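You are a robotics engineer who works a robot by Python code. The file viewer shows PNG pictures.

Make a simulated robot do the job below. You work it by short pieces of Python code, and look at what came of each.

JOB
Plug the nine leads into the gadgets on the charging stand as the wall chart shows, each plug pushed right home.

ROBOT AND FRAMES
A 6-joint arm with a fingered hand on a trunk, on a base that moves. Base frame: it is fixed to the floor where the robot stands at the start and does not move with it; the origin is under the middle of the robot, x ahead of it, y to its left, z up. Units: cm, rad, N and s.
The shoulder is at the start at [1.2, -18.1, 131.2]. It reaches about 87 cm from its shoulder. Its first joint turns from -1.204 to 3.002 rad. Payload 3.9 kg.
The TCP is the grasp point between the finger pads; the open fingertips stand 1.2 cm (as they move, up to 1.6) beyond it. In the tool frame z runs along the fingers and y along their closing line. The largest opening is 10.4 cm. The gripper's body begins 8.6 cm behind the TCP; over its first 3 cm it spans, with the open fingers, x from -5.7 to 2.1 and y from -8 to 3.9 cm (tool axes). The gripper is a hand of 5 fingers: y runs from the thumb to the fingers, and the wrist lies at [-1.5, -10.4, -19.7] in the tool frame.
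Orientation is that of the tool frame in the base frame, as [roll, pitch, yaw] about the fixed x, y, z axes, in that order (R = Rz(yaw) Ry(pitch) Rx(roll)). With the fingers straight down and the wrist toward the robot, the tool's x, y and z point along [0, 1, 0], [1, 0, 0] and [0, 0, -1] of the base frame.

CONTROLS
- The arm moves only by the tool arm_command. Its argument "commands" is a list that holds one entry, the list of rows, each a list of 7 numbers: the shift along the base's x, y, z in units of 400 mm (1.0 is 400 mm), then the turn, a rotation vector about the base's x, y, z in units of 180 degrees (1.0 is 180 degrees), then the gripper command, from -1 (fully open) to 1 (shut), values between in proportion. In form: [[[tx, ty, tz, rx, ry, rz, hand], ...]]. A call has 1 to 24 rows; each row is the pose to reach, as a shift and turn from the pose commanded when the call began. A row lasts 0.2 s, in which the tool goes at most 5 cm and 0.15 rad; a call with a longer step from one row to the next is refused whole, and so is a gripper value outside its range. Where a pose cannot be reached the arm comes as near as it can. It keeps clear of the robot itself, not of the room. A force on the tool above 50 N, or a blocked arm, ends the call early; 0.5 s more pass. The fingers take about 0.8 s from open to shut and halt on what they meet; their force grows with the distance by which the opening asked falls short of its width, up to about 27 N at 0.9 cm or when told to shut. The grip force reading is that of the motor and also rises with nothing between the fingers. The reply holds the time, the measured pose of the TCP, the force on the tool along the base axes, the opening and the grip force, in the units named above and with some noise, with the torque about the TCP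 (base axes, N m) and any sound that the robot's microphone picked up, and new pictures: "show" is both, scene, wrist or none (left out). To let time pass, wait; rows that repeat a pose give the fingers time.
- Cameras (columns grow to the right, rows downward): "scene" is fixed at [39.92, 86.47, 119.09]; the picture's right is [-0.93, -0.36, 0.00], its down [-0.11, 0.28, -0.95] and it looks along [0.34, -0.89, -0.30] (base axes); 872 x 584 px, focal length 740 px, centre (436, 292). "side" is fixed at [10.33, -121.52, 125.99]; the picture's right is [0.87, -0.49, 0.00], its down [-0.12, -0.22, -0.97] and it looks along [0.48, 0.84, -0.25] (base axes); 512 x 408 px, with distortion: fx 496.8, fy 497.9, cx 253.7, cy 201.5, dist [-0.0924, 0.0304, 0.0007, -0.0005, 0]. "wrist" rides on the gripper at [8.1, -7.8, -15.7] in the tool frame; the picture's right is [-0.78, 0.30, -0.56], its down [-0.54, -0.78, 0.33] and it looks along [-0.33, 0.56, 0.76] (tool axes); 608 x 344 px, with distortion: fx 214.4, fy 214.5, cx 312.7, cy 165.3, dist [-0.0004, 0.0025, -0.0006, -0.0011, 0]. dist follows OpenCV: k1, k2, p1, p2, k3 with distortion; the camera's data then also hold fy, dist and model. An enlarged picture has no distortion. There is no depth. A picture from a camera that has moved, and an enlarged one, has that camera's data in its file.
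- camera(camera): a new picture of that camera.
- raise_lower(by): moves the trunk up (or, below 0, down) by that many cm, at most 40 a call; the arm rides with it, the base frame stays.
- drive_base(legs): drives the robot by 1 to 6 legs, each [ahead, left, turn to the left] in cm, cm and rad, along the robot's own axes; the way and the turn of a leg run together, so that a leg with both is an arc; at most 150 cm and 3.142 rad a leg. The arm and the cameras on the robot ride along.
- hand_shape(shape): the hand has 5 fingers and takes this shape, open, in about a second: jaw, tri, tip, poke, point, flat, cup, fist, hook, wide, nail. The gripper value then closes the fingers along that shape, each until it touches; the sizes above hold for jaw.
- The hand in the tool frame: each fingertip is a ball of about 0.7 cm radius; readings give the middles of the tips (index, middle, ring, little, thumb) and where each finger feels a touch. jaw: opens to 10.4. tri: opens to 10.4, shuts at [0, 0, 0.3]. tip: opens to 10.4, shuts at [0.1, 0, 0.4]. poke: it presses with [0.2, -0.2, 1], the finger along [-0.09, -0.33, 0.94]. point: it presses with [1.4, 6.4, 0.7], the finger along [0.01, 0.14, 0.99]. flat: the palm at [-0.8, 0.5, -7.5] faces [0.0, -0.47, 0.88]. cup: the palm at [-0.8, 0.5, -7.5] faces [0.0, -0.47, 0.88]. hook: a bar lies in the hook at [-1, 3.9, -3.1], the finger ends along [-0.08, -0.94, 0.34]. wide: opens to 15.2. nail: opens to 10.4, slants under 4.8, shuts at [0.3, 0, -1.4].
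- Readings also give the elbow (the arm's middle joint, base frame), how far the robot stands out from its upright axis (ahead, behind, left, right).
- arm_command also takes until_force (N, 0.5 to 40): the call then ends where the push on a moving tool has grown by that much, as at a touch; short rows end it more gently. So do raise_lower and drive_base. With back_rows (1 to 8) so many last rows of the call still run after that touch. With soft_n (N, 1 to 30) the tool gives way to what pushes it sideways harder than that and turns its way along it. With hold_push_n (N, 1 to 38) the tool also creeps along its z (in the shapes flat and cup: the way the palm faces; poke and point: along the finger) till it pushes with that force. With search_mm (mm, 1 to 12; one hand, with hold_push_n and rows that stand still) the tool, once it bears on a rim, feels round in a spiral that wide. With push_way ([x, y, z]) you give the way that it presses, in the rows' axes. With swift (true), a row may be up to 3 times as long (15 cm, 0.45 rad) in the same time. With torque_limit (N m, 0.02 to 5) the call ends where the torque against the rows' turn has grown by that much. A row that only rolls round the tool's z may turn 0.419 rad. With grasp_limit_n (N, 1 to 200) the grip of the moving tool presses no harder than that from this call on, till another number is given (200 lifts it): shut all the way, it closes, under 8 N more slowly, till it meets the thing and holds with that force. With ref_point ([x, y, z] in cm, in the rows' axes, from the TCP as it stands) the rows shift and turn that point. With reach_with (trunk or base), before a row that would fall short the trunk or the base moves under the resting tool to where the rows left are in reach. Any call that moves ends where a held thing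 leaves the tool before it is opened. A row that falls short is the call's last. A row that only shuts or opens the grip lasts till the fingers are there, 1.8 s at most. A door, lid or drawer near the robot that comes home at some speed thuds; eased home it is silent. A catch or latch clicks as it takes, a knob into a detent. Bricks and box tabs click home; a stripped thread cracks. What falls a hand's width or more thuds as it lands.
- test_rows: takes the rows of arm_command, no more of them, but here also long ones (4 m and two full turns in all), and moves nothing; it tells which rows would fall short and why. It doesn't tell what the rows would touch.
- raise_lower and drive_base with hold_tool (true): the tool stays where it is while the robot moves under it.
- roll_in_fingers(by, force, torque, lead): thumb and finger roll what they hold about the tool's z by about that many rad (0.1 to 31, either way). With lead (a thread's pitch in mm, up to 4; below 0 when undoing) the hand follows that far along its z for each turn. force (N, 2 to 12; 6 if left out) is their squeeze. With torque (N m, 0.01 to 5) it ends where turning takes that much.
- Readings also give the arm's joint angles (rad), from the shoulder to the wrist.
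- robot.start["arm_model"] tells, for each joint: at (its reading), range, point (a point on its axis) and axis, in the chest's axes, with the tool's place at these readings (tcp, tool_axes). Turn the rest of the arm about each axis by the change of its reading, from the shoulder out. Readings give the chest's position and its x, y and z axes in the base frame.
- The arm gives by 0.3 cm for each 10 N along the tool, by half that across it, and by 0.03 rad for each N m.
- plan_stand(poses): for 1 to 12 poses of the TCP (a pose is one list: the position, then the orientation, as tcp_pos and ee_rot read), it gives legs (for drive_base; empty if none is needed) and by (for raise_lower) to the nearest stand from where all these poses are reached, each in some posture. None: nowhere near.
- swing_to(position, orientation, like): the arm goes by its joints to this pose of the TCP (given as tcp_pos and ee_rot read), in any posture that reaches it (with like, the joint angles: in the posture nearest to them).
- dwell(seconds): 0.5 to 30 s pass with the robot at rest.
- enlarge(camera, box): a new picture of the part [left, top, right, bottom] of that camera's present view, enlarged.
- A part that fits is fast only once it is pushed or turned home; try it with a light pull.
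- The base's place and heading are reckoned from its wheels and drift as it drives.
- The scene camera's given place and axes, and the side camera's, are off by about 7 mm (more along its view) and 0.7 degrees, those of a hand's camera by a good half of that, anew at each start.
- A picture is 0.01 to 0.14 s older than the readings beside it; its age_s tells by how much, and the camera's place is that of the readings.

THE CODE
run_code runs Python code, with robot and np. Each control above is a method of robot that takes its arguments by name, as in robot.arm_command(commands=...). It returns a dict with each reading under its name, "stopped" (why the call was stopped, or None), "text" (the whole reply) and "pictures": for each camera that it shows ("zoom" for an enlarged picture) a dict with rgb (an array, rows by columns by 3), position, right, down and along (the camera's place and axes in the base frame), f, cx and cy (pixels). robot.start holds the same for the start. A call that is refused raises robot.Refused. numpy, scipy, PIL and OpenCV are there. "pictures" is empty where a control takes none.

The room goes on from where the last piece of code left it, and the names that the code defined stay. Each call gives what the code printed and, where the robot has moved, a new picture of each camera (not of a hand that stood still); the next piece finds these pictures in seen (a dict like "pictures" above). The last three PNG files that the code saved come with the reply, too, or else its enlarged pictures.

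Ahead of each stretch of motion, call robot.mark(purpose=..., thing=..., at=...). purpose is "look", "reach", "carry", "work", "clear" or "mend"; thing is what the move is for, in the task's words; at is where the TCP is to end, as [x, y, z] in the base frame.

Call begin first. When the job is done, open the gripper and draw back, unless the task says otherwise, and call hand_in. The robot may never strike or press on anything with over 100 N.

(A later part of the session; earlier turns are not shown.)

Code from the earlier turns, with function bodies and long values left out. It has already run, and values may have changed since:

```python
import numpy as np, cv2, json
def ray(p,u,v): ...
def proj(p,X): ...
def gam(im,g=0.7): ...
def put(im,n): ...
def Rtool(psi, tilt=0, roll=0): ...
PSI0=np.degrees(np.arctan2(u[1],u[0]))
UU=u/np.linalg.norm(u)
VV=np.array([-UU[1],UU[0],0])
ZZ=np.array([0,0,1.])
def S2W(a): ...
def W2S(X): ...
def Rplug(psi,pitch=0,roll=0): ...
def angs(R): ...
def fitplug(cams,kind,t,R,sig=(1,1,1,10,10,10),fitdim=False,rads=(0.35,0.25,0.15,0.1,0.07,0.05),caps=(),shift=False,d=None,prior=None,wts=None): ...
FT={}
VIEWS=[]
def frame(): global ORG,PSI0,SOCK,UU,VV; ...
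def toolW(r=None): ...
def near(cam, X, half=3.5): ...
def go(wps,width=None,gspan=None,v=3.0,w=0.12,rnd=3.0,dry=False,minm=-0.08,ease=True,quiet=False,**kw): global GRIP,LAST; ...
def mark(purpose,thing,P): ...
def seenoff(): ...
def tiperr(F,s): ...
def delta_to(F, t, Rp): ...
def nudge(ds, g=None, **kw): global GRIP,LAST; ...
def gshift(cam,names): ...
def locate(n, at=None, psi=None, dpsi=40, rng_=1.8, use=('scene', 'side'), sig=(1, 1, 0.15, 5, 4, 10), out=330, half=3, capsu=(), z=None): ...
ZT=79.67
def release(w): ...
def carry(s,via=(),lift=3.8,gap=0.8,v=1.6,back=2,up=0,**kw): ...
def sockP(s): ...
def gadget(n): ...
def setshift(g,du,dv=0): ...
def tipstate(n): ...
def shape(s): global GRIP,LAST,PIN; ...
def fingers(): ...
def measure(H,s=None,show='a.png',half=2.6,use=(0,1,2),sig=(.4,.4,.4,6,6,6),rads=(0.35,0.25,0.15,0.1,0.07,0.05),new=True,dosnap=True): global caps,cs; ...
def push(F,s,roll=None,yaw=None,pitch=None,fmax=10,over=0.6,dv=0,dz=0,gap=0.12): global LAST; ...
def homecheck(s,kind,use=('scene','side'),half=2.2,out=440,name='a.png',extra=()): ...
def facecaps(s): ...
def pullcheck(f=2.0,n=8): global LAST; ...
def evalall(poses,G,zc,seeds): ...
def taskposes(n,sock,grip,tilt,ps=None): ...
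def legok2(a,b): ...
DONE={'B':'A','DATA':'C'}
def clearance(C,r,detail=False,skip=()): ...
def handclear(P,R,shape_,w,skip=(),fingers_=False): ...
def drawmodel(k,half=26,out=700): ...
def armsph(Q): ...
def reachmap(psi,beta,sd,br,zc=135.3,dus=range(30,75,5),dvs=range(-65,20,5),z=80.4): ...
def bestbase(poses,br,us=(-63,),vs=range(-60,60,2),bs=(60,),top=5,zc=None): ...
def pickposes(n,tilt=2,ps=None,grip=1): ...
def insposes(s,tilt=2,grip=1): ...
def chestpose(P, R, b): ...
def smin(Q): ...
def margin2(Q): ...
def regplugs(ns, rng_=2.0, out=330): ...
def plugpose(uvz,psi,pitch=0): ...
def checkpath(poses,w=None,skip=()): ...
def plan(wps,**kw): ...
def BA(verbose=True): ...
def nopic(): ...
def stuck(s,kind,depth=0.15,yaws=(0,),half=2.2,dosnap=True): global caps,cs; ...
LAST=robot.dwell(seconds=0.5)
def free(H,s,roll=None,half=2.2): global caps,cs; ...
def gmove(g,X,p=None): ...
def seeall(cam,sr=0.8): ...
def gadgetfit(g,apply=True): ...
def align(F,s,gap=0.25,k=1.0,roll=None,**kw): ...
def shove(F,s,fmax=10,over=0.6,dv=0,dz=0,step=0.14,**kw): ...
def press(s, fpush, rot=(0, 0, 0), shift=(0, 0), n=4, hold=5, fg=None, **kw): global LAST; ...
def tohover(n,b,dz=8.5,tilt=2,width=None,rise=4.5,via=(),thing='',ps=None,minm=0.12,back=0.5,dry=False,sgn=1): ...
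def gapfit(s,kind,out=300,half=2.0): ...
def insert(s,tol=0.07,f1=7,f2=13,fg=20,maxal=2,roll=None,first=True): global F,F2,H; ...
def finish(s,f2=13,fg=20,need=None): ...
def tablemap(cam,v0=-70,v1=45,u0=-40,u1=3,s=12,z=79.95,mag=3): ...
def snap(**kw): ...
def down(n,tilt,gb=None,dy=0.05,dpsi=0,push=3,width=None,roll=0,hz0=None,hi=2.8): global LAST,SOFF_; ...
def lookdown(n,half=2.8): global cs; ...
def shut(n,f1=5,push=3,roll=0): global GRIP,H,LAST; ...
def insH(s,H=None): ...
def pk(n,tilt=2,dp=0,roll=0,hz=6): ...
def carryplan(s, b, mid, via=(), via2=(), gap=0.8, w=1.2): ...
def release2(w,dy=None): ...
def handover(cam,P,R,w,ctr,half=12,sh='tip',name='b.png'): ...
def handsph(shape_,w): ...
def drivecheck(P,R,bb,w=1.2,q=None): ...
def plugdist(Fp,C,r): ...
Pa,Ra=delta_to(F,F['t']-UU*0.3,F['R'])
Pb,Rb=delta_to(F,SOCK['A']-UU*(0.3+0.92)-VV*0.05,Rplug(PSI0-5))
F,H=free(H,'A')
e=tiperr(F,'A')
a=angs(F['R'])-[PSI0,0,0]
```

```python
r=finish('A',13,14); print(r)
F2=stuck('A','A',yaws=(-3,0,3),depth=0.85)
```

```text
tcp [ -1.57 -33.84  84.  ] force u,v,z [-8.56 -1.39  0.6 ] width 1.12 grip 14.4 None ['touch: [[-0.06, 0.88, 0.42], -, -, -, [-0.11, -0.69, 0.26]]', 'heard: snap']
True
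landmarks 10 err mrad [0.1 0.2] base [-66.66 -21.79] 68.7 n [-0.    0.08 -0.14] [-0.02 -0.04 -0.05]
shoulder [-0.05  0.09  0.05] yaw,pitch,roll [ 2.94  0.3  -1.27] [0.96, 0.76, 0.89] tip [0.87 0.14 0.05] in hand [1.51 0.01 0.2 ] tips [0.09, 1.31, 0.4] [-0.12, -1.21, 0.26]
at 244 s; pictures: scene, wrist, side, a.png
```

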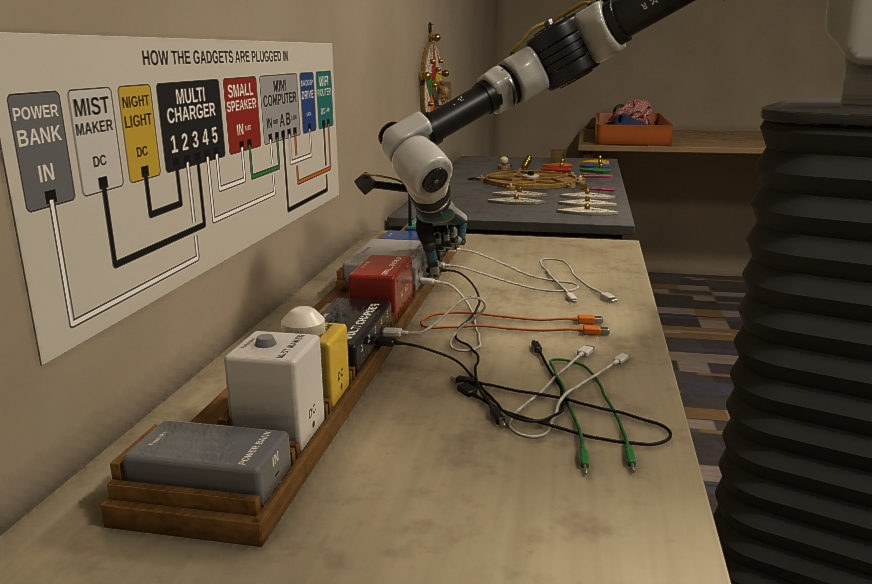

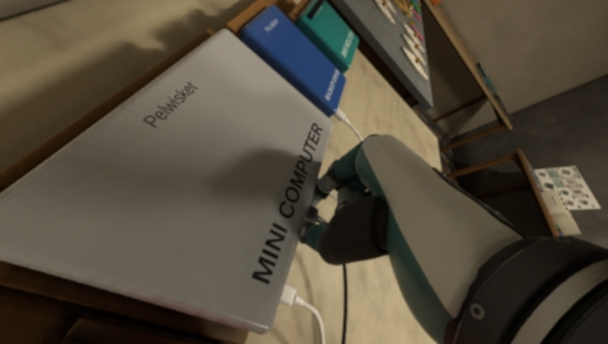

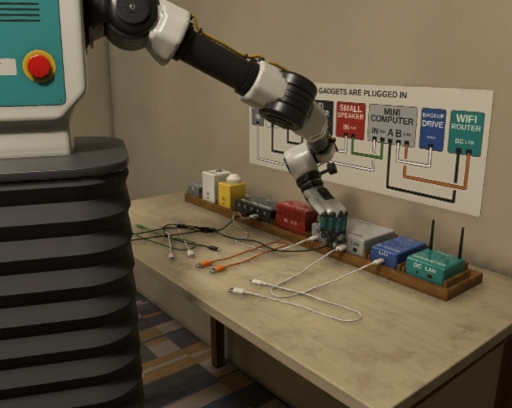

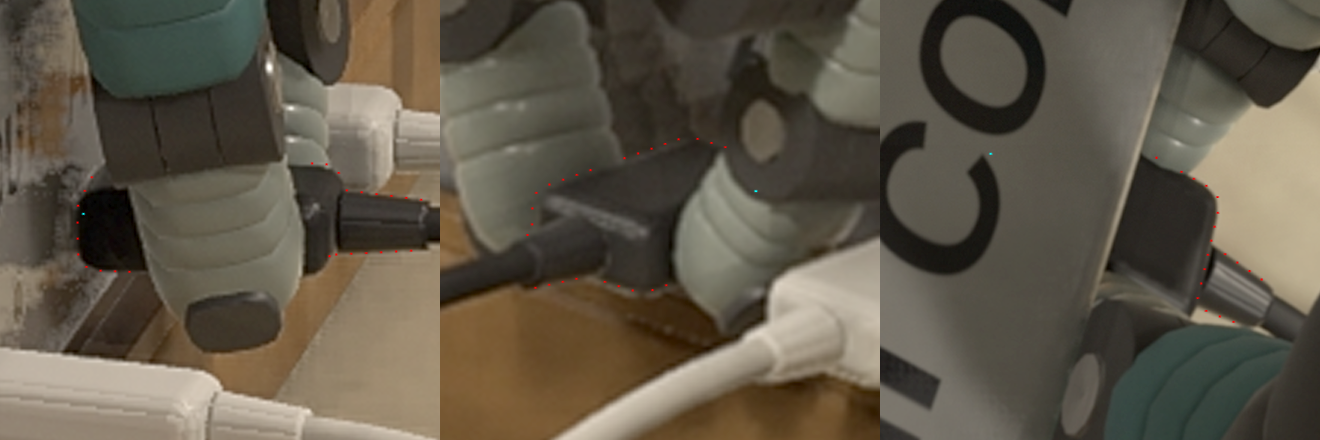

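```python
pullcheck(2.0,9)
gadgetfit('pc'); F2=stuck('A','A',depth=0.85)
if W2S(F2['t'])[0]-W2S(SOCK['A'])[0]>-0.2:
    mark('clear','let go of the plug in computer A',toolW()[0]+ZZ*4); release2(1.85); DONE['A']='A'
c=near('scene',S2W([-16,8,80]),9); im2=gam(c['rgb'],0.6); put(cv2.resize(im2,None,fx=1100/im2.shape[1],fy=1100/im2.shape[1]),'b.png')
put(tablemap('scene',v0=-35,v1=30,u0=-40,u1=0,s=20,mag=5),'c.png')
```

```text
pull: came back 0.09 force u 3.5 None ['mean force: [1.01, 0.69, -0.41]']
pc shift [0.1  0.02] deg 0.03 seen [2, 4] res 1.0
landmarks 10 err mrad [0.09 0.29] base [-66.67 -21.79] 68.7 n [ 0.03 -0.02  0.06] [ 0.04  0.01 -0.04]
shoulder [-0.05  0.15  0.06] yaw,pitch,roll [-0.22  0.49 -3.24] [0.98, 0.84, 0.91] tip [0.87 0.15 0.07] in hand [1.82 0.01 0.22] tips [0.11, 1.25, 0.29] [0.17, -1.27, 0.3]
tcp [ -1.98 -33.94  83.93] force u,v,z [-0.52 -0.13  0.2 ] width 1.52 grip 0.1 None []
tips [0.15, 1.5, 0.41] [0.24, -1.64, 0.34]
at 247 s; pictures: scene, wrist, side, a.png, b.png, c.png
```

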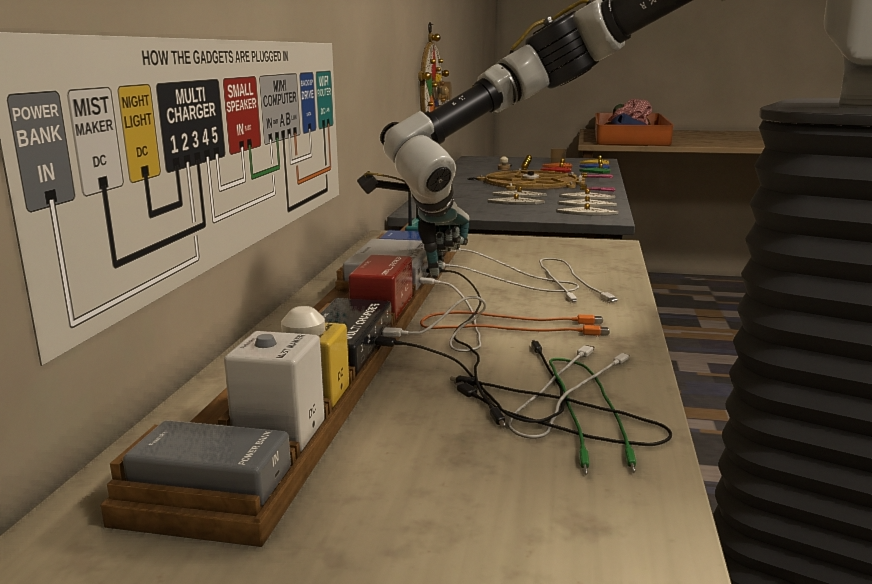

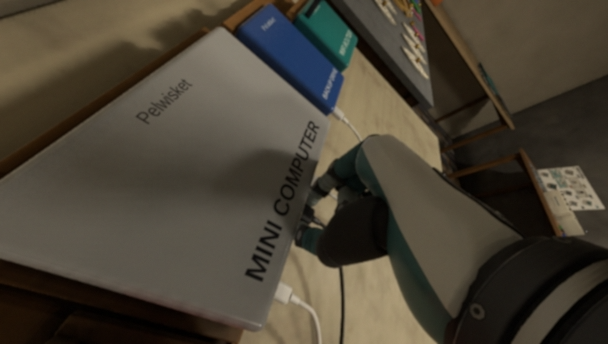

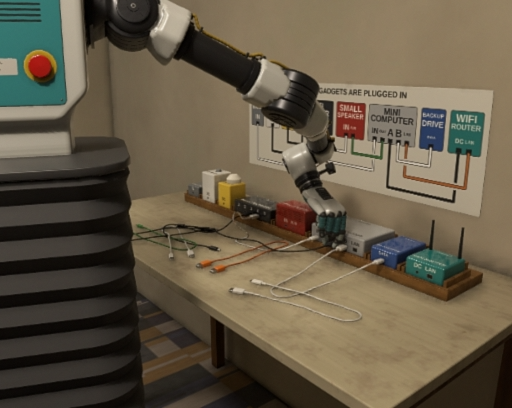

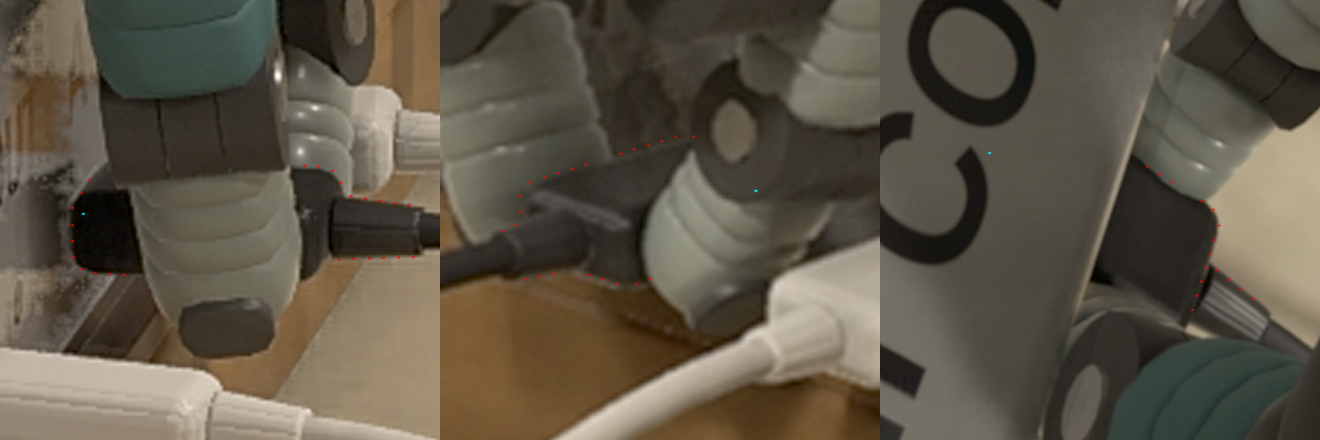

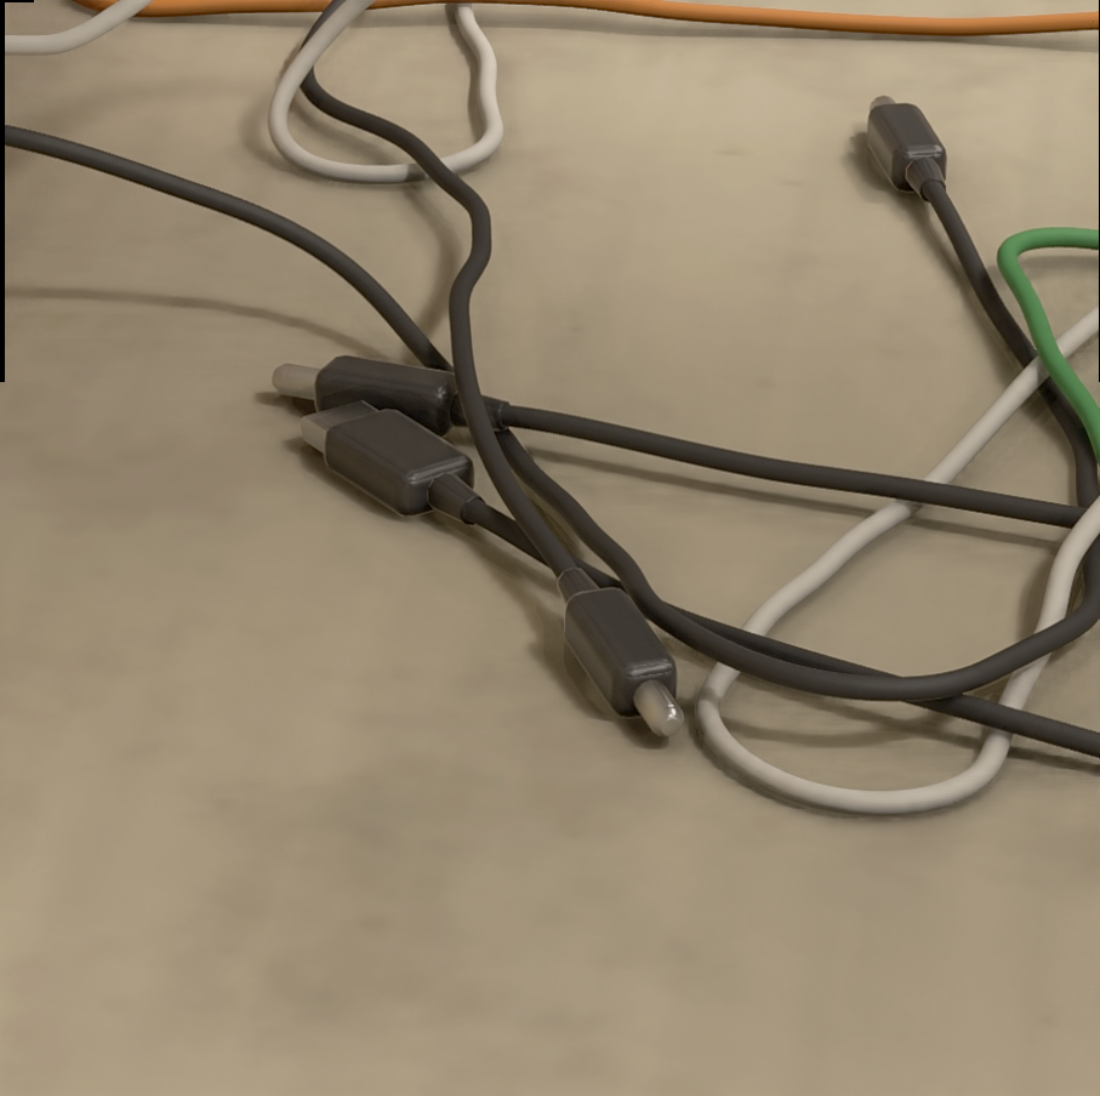

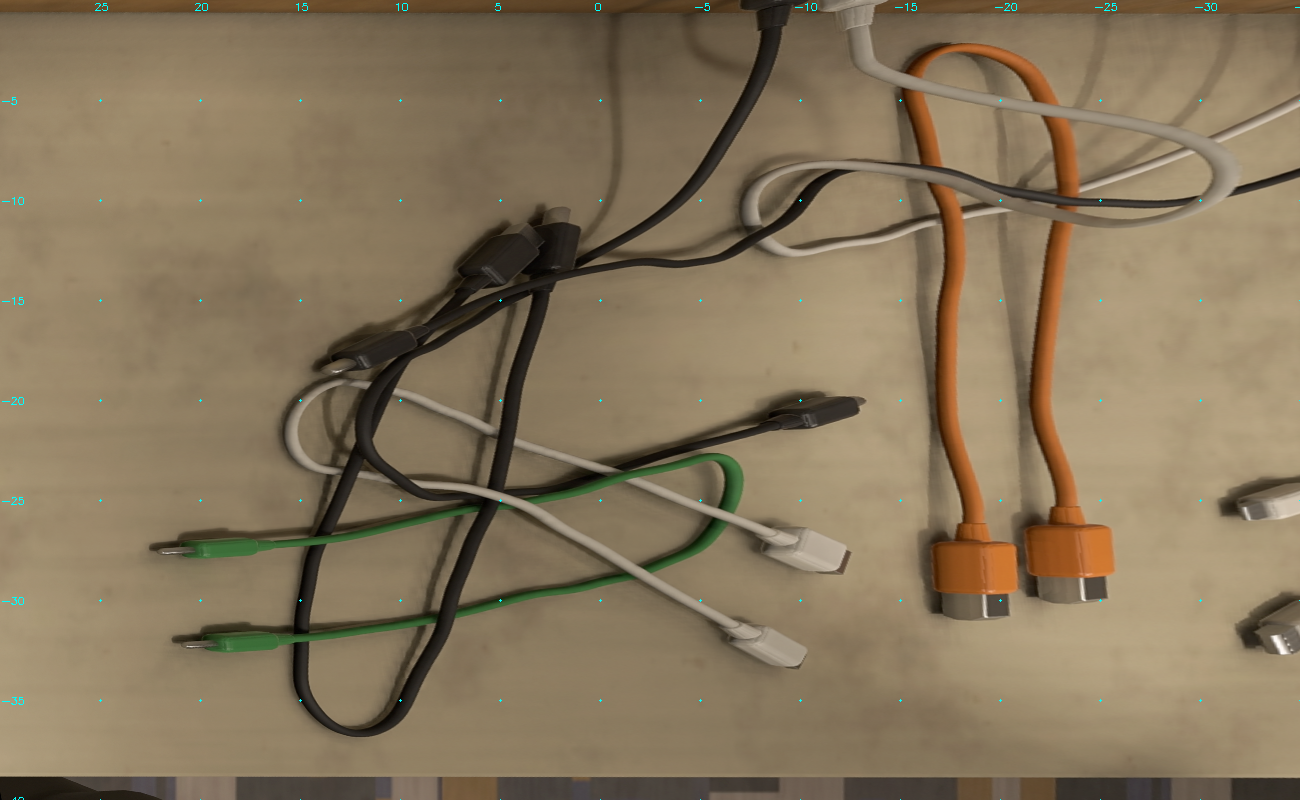

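```python
ims=locate('k1B',at=(-17.3,11.8),psi=113,dpsi=20,rng_=1.2,sig=(1,1,.3,10,20,10))+locate('k2A',at=(-12.6,5.6),psi=-45,dpsi=20,rng_=1.2)
ims2=locate('k2B',at=(-12.4,3.0),psi=-10,dpsi=20,rng_=1.2,sig=(1,1,.3,10,10,10))+locate('k3B',dpsi=15,rng_=1.2)
put(np.vstack([np.hstack(ims),np.hstack(ims2)]),'a.png')
print('B'); o=bestbase(pk('k1B',2),'B',us=(-63,-68,-73),vs=range(-30,40,3),bs=(40,55,69,86,100,115),top=8)
print('A'); o=bestbase(pk('k1B',2),'A',us=(-63,-68,-73),vs=range(-30,40,3),bs=(0,20,40,55,69),top=6)
```

```text
k1B [-18.16  12.98  80.11] [117.02  -4.74 -12.27] [0.85, 0.78] 13.2
k2A [-12.24   4.49  80.09] [-46.5    0.11   1.52] [0.89, 0.46] 14.2
k2B [-11.39   2.7   80.14] [-14.81  -2.48   7.03] [0.67, 0.67] 13.3
k3B [-20.3  -11.35  80.14] [-72.76  -0.35   0.4 ] [0.96, 0.91] 19.0
B
   [-68.  24.  40.] 0.28 [-0.64  1.31  1.78 -2.56  0.46 -2.19] [-0.49  0.98  1.57 -2.41  0.44 -2.72]
   [-68.  21.  40.] 0.28 [-0.51  1.16  1.79 -2.51  0.59 -2.39] [-0.41  0.9   1.59 -2.48  0.54 -2.72]
   [-68.  18.  40.] 0.26 [-0.4   1.03  1.8  -2.53  0.71 -2.5 ] [-0.34  0.82  1.61 -2.55  0.63 -2.74]
   [-68.  15.  40.] 0.24 [-0.31  0.91  1.8  -2.57  0.81 -2.58] [-0.27  0.74  1.62 -2.61  0.71 -2.76]
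   [-73.  12.  55.] 0.22 [-0.58  1.29  1.75 -2.64  0.61 -1.95] [-0.44  1.    1.56 -2.63  0.57 -2.31]
   [-73.   9.  55.] 0.21 [-0.44  1.15  1.73 -2.6   0.72 -2.15] [-0.35  0.91  1.55 -2.65  0.65 -2.39]
   [-68.  12.  40.] 0.18 [-0.22  0.8   1.8  -2.63  0.91 -2.64] [-0.2   0.65  1.62 -2.68  0.77 -2.79]
   [-73.   6.  55.] 0.18 [-0.32  1.03  1.72 -2.62  0.81 -2.28] [-0.26  0.83  1.54 -2.68  0.72 -2.45]
A
   [-73.  39.  20.] 0.71 [-0.06  0.75  1.58  0.88 -0.88 -0.15] [ 0.02  0.63  1.38  0.87 -0.81 -0.33]
   [-73.  36.  20.] 0.66 [-0.03  0.67  1.62  0.78 -0.93 -0.12] [ 0.03  0.56  1.42  0.77 -0.84 -0.28]
   [-73.  -3.  69.] 0.66 [-0.43  0.74  1.85  0.09 -0.99  1.18] [-0.33  0.57  1.64  0.   -0.86  1.06]
   [-73.  21.  40.] 0.63 [-0.37  0.77  1.84  0.41 -0.81  0.58] [-0.28  0.6   1.65  0.38 -0.73  0.39]
   [-73.   9.  55.] 0.62 [-0.46  0.76  1.89  0.18 -0.88  0.95] [-0.36  0.58  1.69  0.12 -0.77  0.8 ]
   [-68.  33.  20.] 0.62 [-0.19  0.64  1.82  0.64 -0.93  0.03] [-0.14  0.52  1.63  0.63 -0.84 -0.13]
at 247 s; pictures: a.png
```

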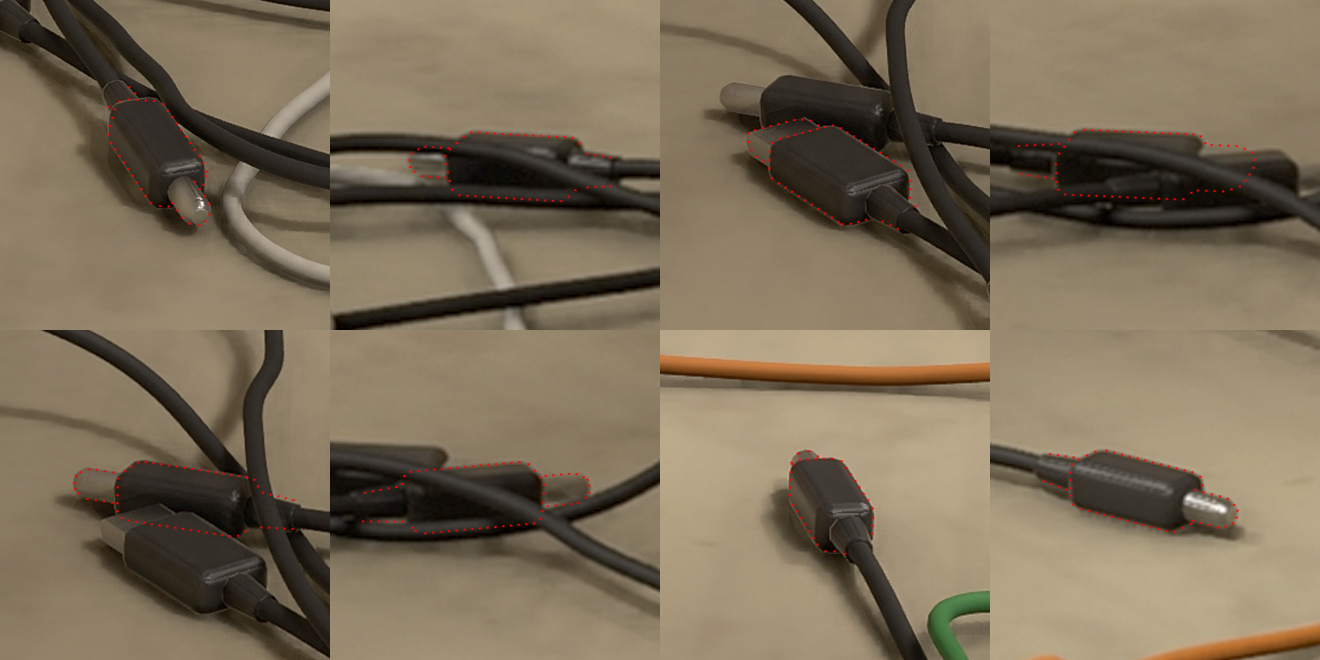

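```python
o=bestbase(pk('k1B',2),'B',us=(-66,-68,-70,-72),vs=range(6,30,3),bs=(35,40,45,50),top=8)
tohover('k1B',(-68,19,42),dz=8.0,tilt=2,width=2.0,thing='black lead: barrel plug (for router DC)',sgn=-1,dry=True); nopic()
```

```text
[-70.  18.  45.] 0.31 [-0.52  1.2   1.77 -2.55  0.6  -2.26] [-0.41  0.93  1.58 -2.53  0.55 -2.59]
   [-72.  18.  45.] 0.29 [-0.46  1.16  1.69 -2.46  0.59 -2.4 ] [-0.36  0.92  1.5  -2.45  0.54 -2.71]
   [-72.  21.  45.] 0.29 [-0.6   1.3   1.69 -2.47  0.46 -2.25] [-0.44  0.99  1.48 -2.37  0.45 -2.71]
   [-68.  24.  40.] 0.28 [-0.64  1.31  1.78 -2.56  0.46 -2.19] [-0.49  0.98  1.57 -2.41  0.44 -2.72]
   [-72.  15.  45.] 0.28 [-0.35  1.04  1.7  -2.49  0.7  -2.5 ] [-0.28  0.84  1.51 -2.52  0.62 -2.72]
   [-72.  15.  50.] 0.28 [-0.54  1.24  1.75 -2.58  0.6  -2.14] [-0.42  0.96  1.55 -2.57  0.56 -2.47]
   [-68.  21.  40.] 0.28 [-0.51  1.16  1.79 -2.51  0.59 -2.39] [-0.41  0.9   1.59 -2.48  0.54 -2.72]
   [-70.  15.  45.] 0.28 [-0.4   1.06  1.77 -2.56  0.71 -2.39] [-0.33  0.85  1.59 -2.58  0.64 -2.63]
hover offsets 0 0 3
   rows 25 margin 0.14 at 18 arm clear 10.2 hand clear (0.07, 14, [0.0, 1.7, 0.4]) at 0 end q [-0.43  1.18  1.76 -2.44  0.65 -2.44]
at 247 s; pictures: z.png
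```

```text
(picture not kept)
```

```python
tohover('k1B',(-70,18,45),dz=7.5,tilt=2,width=2.0,thing='black lead: barrel plug (for router DC)',sgn=-1)
n0=len(VIEWS); snap()
if len(VIEWS)>n0 and len(VIEWS[-1]['obs'])<6: VIEWS.pop()
gadgetfit('pc'); put(np.hstack(gapfit('A','A')+gapfit('B','A')),'a.png')
c=near('wrist',FT['k1B']['t'],6); put(cv2.resize(gam(c['rgb'],0.7),(900,900)),'b.png')
```

```text
hover offsets 0 0 3
   rows 25 margin 0.16 at 18 arm clear 10.2 hand clear (0.06, 14, [0.0, 1.7, 0.4]) at 0 end q [-0.44  1.2   1.7  -2.42  0.62 -2.41]
   off target [ 0.02  0.01 -0.02] [-0.05 -0.02 -0.06]
{'clock': 256.9, 'stopped': None, 'tcp_pos': [64.77, 11.42, 88.48], 'ft_force': [0.1, -1.2, -0.7], 'moment': [0.04, 0.02, -0.01], 'gripper_width': 1.79, 'finger_force': 0.1, 'joint angles': [-0.443, 1.204, 0.0, 1.717, -2.426, 0.628, -2.391]} tips [-0.1, 1.67, 0.45] [0.06, -1.72, 0.29]
base [-70.44  17.16] 44.8
landmarks 13 err mrad [0.08 0.25] base [-70.3   17.71] 44.6 n [-0.03  0.02  0.05] [ 0.   -0.06  0.03]
pc shift [0.1  0.02] deg -0.01 seen [9, 12] res 2.4
A shoulder [-0.02  0.02 -0.01] [-0.81 -0.21  0.71] [0.47, 0.88]
B shoulder [-0.06 -0.02  0.02] [1.18 1.5  2.49] [0.24, 0.9]
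at 257 s; pictures: scene, wrist, side, a.png, b.png
```

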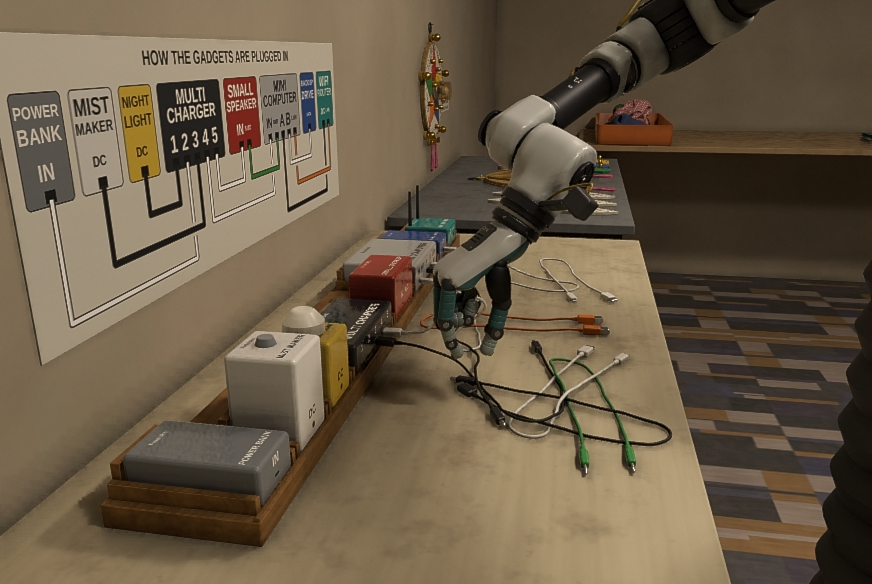

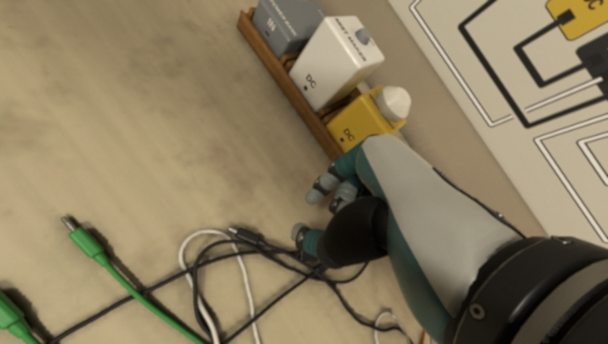

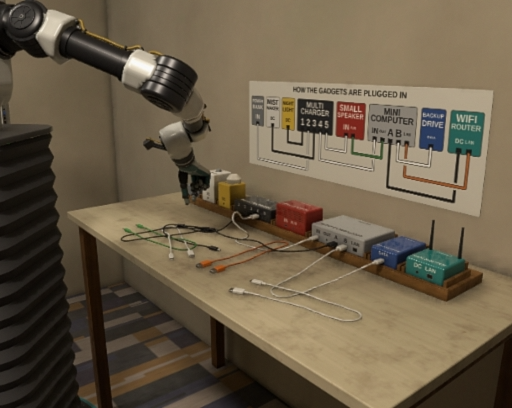

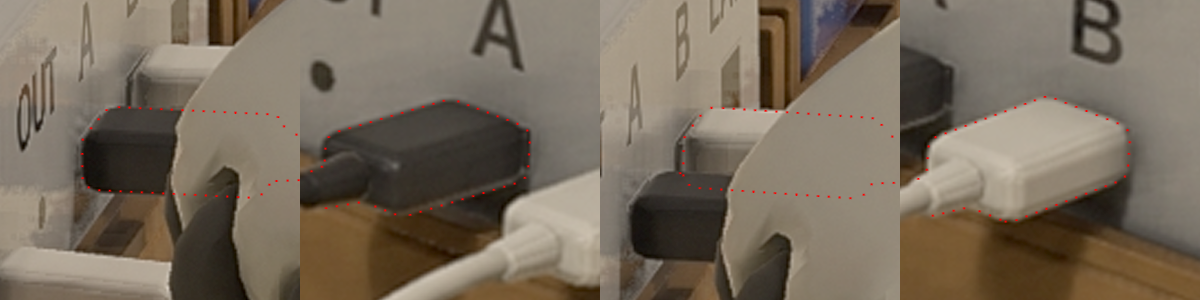

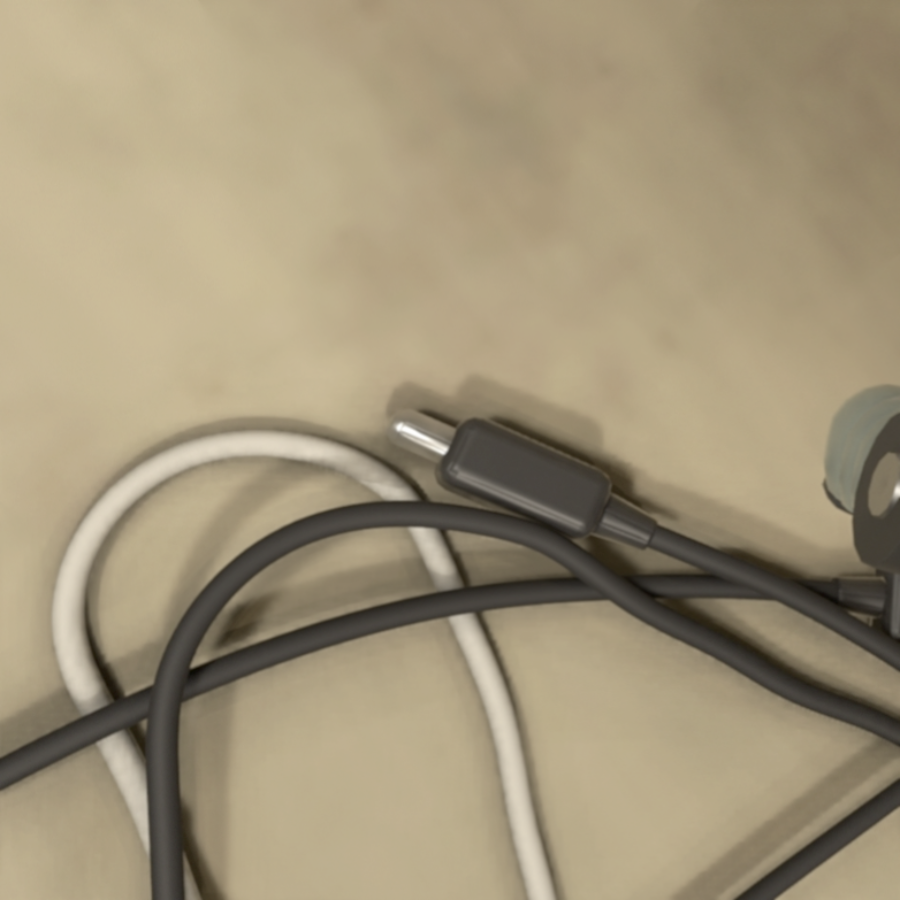

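```python
def crop(cam,X,half,n=900):
    c=dict(near(cam,X,half)); h,w=c['rgb'].shape[:2]; return c,(w/n,h/n),cv2.resize(gam(c['rgb'],0.6),(n,n))
cw,sw,iw=crop('wrist',FT['k1B']['t'],6); csn,ss,isn=crop('scene',FT['k1B']['t'],6)
put(isn,'a.png'); print(cw.keys())
Fk=fitplug([near(k,FT['k1B']['t'],4) for k in('scene','side','wrist')],'D',FT['k1B']['t'],FT['k1B']['R'],sig=np.array((.5,.5,.3,6,10,10)),shift=0.015,rads=(0.25,0.15,0.1,0.07,0.05)); print(W2S(Fk['t']),angs(Fk['R'])-[PSI0,0,0],Fk['q']); FT['k1B']=Fk
```

```text
dict_keys(['position', 'right', 'down', 'along', 'f', 'cx', 'cy', 'rgb'])
[-18.14  13.02  80.12] [118.52  -4.3  -22.07] [0.67, 0.8, 0.69]
at 257 s; pictures: a.png
```

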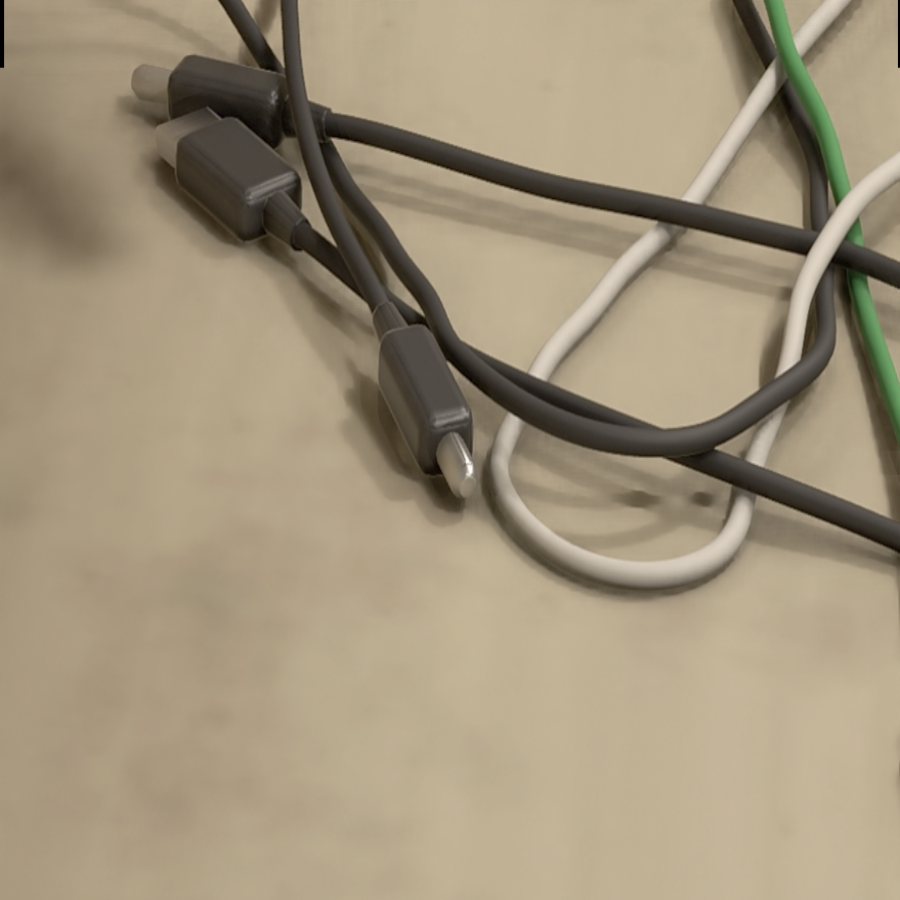

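```python
from scipy.interpolate import splprep,splev
def dense(p,n=200):
    p=np.array(p,float); tck,_=splprep(p.T,s=0,k=min(3,len(p)-1)); return np.array(splev(np.linspace(0,1,n),tck)).T
def tri(cA,sA,pA,cB,sB,pB,n=24):
    A=dense(pA,n)*sA; B=dense(pB,400)*sB; out=[]
    for a in A:
        d=np.array(cA['along'])+np.array(cA['right'])*(a[0]-cA['cx'])/cA['f']+np.array(cA['down'])*(a[1]-cA['cy'])/cA['f']; o=np.array(cA['position'])
        zs=np.arange(ZT,ZT+3,0.02); X=o+d*((zs-o[2])/d[2])[:,None]; uv=proj(cB,X); e=np.linalg.norm(uv[:,None]-B[None],axis=2).min(1); j=e.argmin()
        if e[j]<2: out.append(X[j])
    return np.array(out)
k3c=tri(cw,sw,[(168,700),(190,630),(240,565),(310,527),(400,513),(480,520),(550,543),(600,580),(660,615),(740,660),(820,703)],csn,ss,[(330,160),(370,215),(410,275),(440,325),(480,375),(540,412),(620,440),(690,440),(750,408),(810,365)])
k2c=tri(cw,sw,[(100,722),(200,680),(300,645),(400,612),(480,597),(570,590),(680,586),(830,594)],csn,ss,[(305,238),(350,275),(410,315),(480,358),(560,398),(640,428),(720,465),(800,497),(899,537)])
w1c=tri(cw,sw,[(68,600),(100,515),(160,463),(250,444),(330,455),(390,487),(430,535),(450,585),(480,660),(510,760)],csn,ss,[(700,195),(640,255),(580,320),(540,368),(505,440),(503,485),(530,530),(590,567),(660,574),(720,552),(742,505)])
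Fk=FT['k1B']; Rl=Rplug(angs(Fk['R'])[0])
for nm,Cc in(('k3',k3c),('k2',k2c),('w1',w1c)):
    L=(Cc-Fk['t'])@Rl; L[:,2]=Cc[:,2]-ZT; print(nm); print(L[(L[:,0]>-5)&(L[:,0]<2)].round(2))
nopic()
```

```text
k3
[[ 1.98  4.31  0.96]
 [ 1.91  2.39  1.16]
 [ 1.67  2.06  1.2 ]
 [ 1.35  1.77  1.2 ]
 [ 0.98  1.52  1.18]
 [ 0.56  1.3   1.16]
 [ 0.1   1.12  1.12]
 [-0.38  0.97  1.08]
 [-0.88  0.86  1.08]
 [-1.41  0.79  1.08]
 [-1.96  0.8   1.02]
 [-2.52  0.9   0.9 ]
 [-3.1   1.    0.76]
 [-3.68  1.06  0.7 ]
 [-4.26  1.1   0.66]
 [-4.86  1.16  0.6 ]]
k2
[[ 1.8   4.05  0.64]
 [ 1.51  3.81  0.66]
 [ 1.21  3.57  0.68]
 [ 0.91  3.33  0.7 ]
 [ 0.59  3.07  0.7 ]
 [ 0.27  2.81  0.68]
 [-0.07  2.55  0.66]
 [-0.43  2.3   0.66]
 [-0.82  2.07  0.64]
 [-1.23  1.85  0.62]
 [-1.67  1.63  0.6 ]
 [-2.13  1.43  0.56]
 [-2.59  1.24  0.56]
 [-3.08  1.04  0.54]
 [-3.58  0.83  0.52]
 [-4.09  0.64  0.5 ]
 [-4.63  0.44  0.46]]
w1
[[ 1.97  0.77  0.16]
 [ 1.8   1.07  2.42]
 [ 1.31  0.96  1.8 ]
 [ 0.76  0.91  1.08]
 [-0.65  1.39  0.02]
 [-0.93  1.73  0.24]
 [-1.26  2.05  0.3 ]
 [-1.61  2.34  0.26]
 [-1.95  2.64  0.22]
 [-2.3   2.94  0.14]
 [-2.61  3.26  0.12]
 [-2.87  3.61  0.14]]
at 257 s; pictures: z.png
```

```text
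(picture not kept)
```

```python
Fk=FT['k1B']; ps=angs(Fk['R'])[0]; Rl=Rplug(ps); so=seenoff(); print(so)
R=Rtool(ps-4,2,0); TH=np.array(LAST['fingertips'][4])
def thumbat(x,y,z,R=R):
    X=Fk['t']+Rl[:,0]*x+Rl[:,1]*y; X[2]=ZT+z; return (X-R@TH-so,R)
w1=[thumbat(-1.4,0.95,3.6),thumbat(-1.4,0.9,2.0)]
plan(w1+[thumbat(-1.4,0.85,1.5),thumbat(-1.3,-1.8,1.45)],w=2.0)
go(w1,v=1.2,w=0.1,rnd=1.0,quiet=True)
n0=len(VIEWS); lookdown('k1B')
```

```text
[-0.14 -0.07  0.02]
   rows 7 margin 0.28 at 3 arm clear 9.0 hand clear (3.04, -1, [0.1, 3.1, -2.1]) at 6 end q [-0.26  0.85  1.52 -2.53  0.67 -2.67]
   off target [-0.2   0.24 -0.07] [-0.25  0.1   0.06]
landmarks 6 err mrad [0.09 0.39] base [-70.27  17.69] 44.6 n [ 0.04 -0.01 -0.04] [0.04 0.08 0.01]
Traceback (most recent call last):
  File "code95", line 19, in lookdown
    put(np.hstack([overlay(c,FT[n],half,440,ctr=X,extra=[circ(c,T[0],0.68),circ(c,T[1],0.78)]) for c in cs]),'a.png'); tipstate(n)
                   ~~~~~~~^^^^^^^^^^^^^^^^^^^^^^^^^^^^^^^^^^^^^^^^^^^^^^^^^^^^^^^^^^^^^^^^^^^^
  File "code16", line 110, in overlay
    im=np.ascontiguousarray(gam(crop(cam,X,half,out))); u,v=proj(cam,X); s=out/(2*half*cam['f']/((X-cam['position'])@cam['along']))
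                                ~~~~^^^^^^^^^^^^^^^^
  File "code145", line 2, in crop
    c=dict(near(cam,X,half)); h,w=c['rgb'].shape[:2]; return c,(w/n,h/n),cv2.resize(gam(c['rgb'],0.6),(n,n))
           ~~~~^^^^^^^^^^^^
  File "code26", line 37, in near
    base=setcam(S0[cam],*wpose(WV)) if cam=='wrist' else fixcam(S0[cam],cam)
                                                                ~~^^^^^
TypeError: unhashable type: 'dict'
at 259 s; pictures: scene, wrist, side, 2026_zoom.png, 2027_zoom.png, 2028_zoom.png
```

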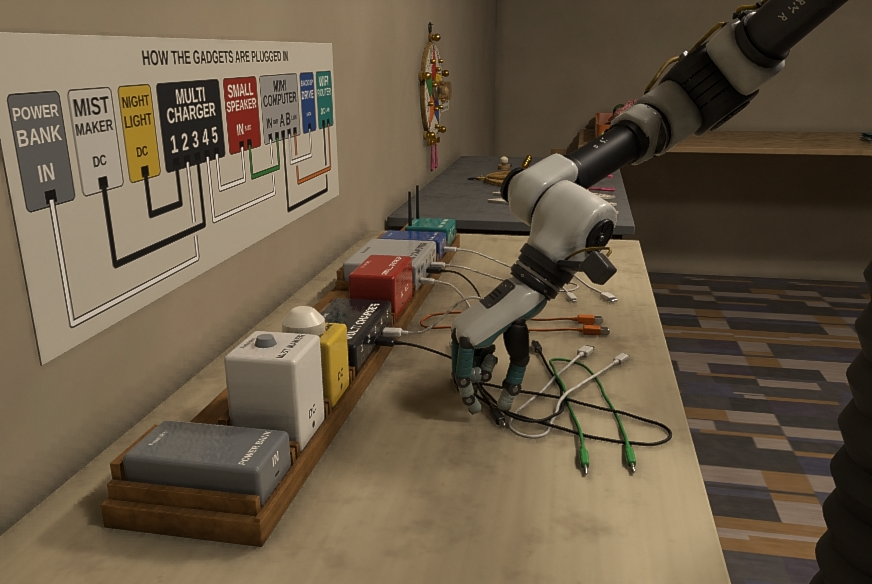

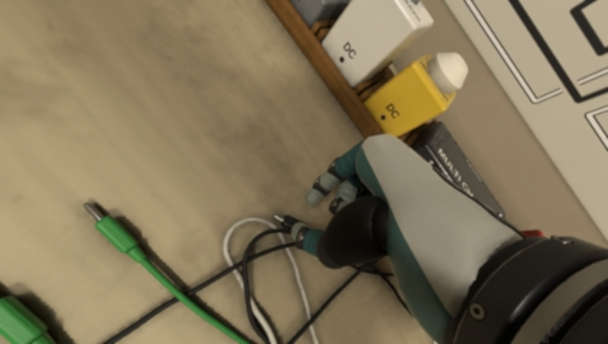

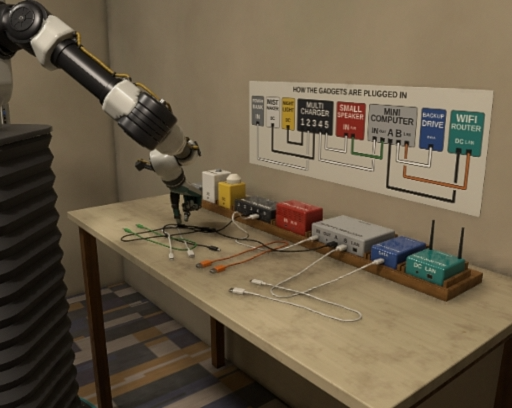

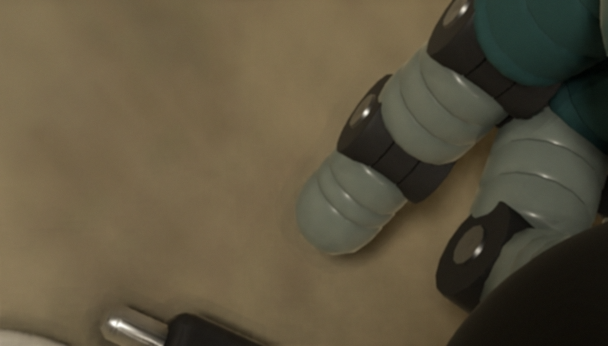

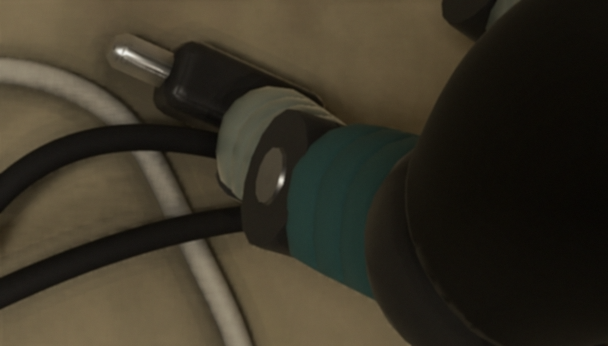

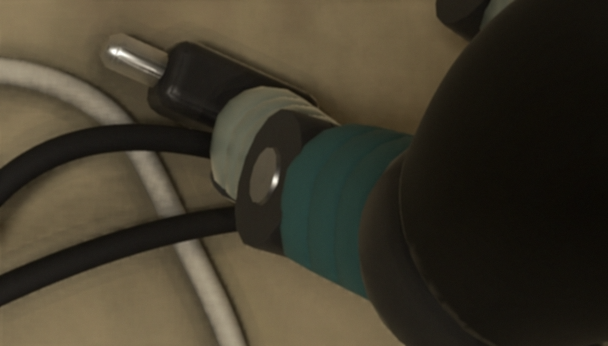

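```python
import linecache,re
defs={}
for k in list(linecache.cache):
    if k.startswith('code'):
        src=''.join(linecache.getlines(k))
        for nm in('crop','dense','tri','pk','insH','handover','plugdist','carryplan','drivecheck','release2'):
            if re.search(r'^def '+nm+r'\(',src,re.M): defs.setdefault(nm,[]).append(k)
print(defs)
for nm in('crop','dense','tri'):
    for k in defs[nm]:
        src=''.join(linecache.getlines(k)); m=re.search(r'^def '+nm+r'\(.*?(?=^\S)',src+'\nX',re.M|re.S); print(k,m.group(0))
nopic()
```

```text
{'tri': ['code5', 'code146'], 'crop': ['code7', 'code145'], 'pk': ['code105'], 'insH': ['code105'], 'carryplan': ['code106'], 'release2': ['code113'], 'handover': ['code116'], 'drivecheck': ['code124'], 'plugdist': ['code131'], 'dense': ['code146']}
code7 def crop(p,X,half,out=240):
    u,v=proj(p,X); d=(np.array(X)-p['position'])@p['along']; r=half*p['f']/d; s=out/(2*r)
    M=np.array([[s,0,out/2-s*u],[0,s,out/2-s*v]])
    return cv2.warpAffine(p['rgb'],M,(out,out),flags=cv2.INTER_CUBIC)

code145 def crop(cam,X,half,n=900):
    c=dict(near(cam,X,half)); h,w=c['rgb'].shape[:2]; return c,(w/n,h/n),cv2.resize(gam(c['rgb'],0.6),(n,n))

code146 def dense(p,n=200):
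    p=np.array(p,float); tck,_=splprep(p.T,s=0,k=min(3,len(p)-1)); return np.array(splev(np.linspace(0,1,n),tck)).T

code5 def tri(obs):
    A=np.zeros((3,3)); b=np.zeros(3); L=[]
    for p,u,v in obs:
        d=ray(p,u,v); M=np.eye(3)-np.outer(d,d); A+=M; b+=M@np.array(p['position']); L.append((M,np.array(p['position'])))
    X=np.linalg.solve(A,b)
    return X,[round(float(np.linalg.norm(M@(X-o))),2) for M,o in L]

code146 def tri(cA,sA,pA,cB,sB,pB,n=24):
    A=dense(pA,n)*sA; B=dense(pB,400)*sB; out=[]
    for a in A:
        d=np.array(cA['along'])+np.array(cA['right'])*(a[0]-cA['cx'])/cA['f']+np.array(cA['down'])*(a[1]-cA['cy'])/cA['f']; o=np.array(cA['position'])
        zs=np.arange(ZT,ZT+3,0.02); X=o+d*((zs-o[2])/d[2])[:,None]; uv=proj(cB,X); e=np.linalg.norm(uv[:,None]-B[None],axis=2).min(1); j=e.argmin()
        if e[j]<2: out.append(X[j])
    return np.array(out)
at 259 s; pictures: z.png
```

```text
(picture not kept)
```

```python
bigcrop_src=crop; tricable=tri
def crop(p,X,half,out=240):
    u,v=proj(p,X); d=(np.array(X)-p['position'])@p['along']; r=half*p['f']/d; s=out/(2*r)
    M=np.array([[s,0,out/2-s*u],[0,s,out/2-s*v]])
    return cv2.warpAffine(p['rgb'],M,(out,out),flags=cv2.INTER_CUBIC)
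def tri(obs):
    A=np.zeros((3,3)); b=np.zeros(3); L=[]
    for p,u,v in obs:
        d=ray(p,u,v); M=np.eye(3)-np.outer(d,d); A+=M; b+=M@np.array(p['position']); L.append((M,np.array(p['position'])))
    X=np.linalg.solve(A,b)
    return X,[round(float(np.linalg.norm(M@(X-o))),2) for M,o in L]
bigcrop=bigcrop_src
lookdown('k1B')
```

```text
landmarks 6 err mrad [0.08 0.32] base [-70.25  17.69] 44.6 n [ 0.03 -0.01 -0.03] [0.03 0.06 0.01]
   tips along, across, over table [-1.56 -2.53  1.85 -1.18  0.84  2.04]
at 259 s; pictures: a.png
```

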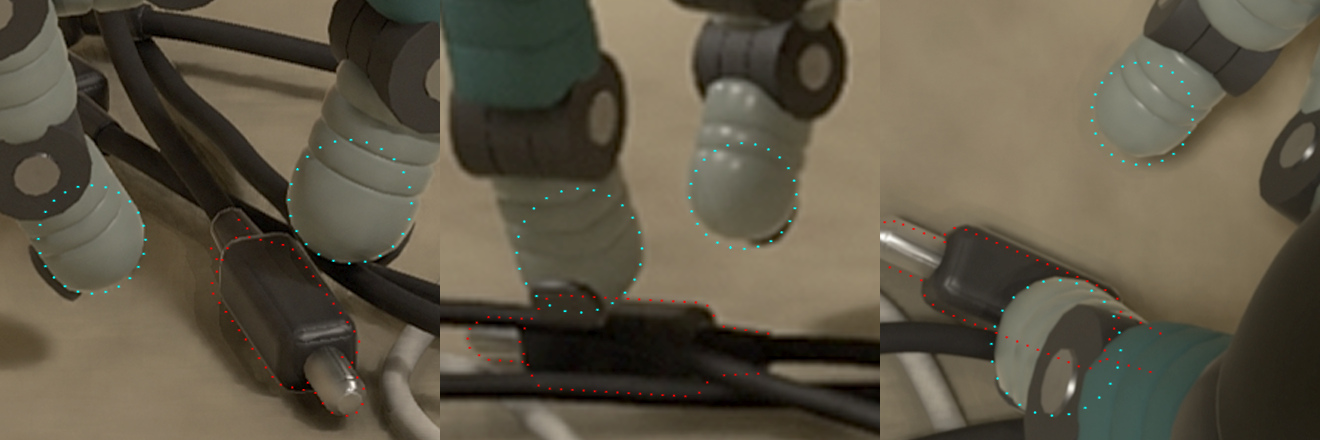

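```python
mark('work','slide the black barrel plug clear of the other cords',toolW()[0]-Rl[:,1]*2.6-ZZ*0.55)
Y=Rl[:,1]
nudge([-ZZ*0.3+Y*0.03,-ZZ*0.52]+[-ZZ*0.56-Y*y for y in(0.2,0.55,1.0,1.5,2.0,2.4,2.6)],until_force=8)
snap(); X=Fk['t']-Y*2.2-Rl[:,0]*1.2; Xs=W2S(X)
ims=locate('k1B',at=Xs[:2],psi=108,dpsi=25,rng_=1.8,use=('scene','side','wrist'),sig=(1,1,.3,10,20,10),capsu=fingers(),out=440); put(np.hstack(ims),'a.png'); tipstate('k1B')
```

```text
tcp [-14.47  13.45  81.57] force u,v,z [-0.79 -0.6   3.  ] width 1.9 grip 0.0 None ['touch: [-, -, -, -, [-0.07, -1.63, 0.91]]']
landmarks 5 err mrad [0.38 0.95] base [-70.21  17.65] 44.6 n [ 0.14  0.03 -0.01] [0.03 0.03 0.02]
k1B [-15.73  14.3   80.17] [111.46  -0.15   2.99] [0.8, 0.83, 0.82] 18.6
   tips along, across, over table [-1.27 -2.56  1.37 -1.32  0.93  1.53]
at 263 s; pictures: scene, wrist, side, a.png
```

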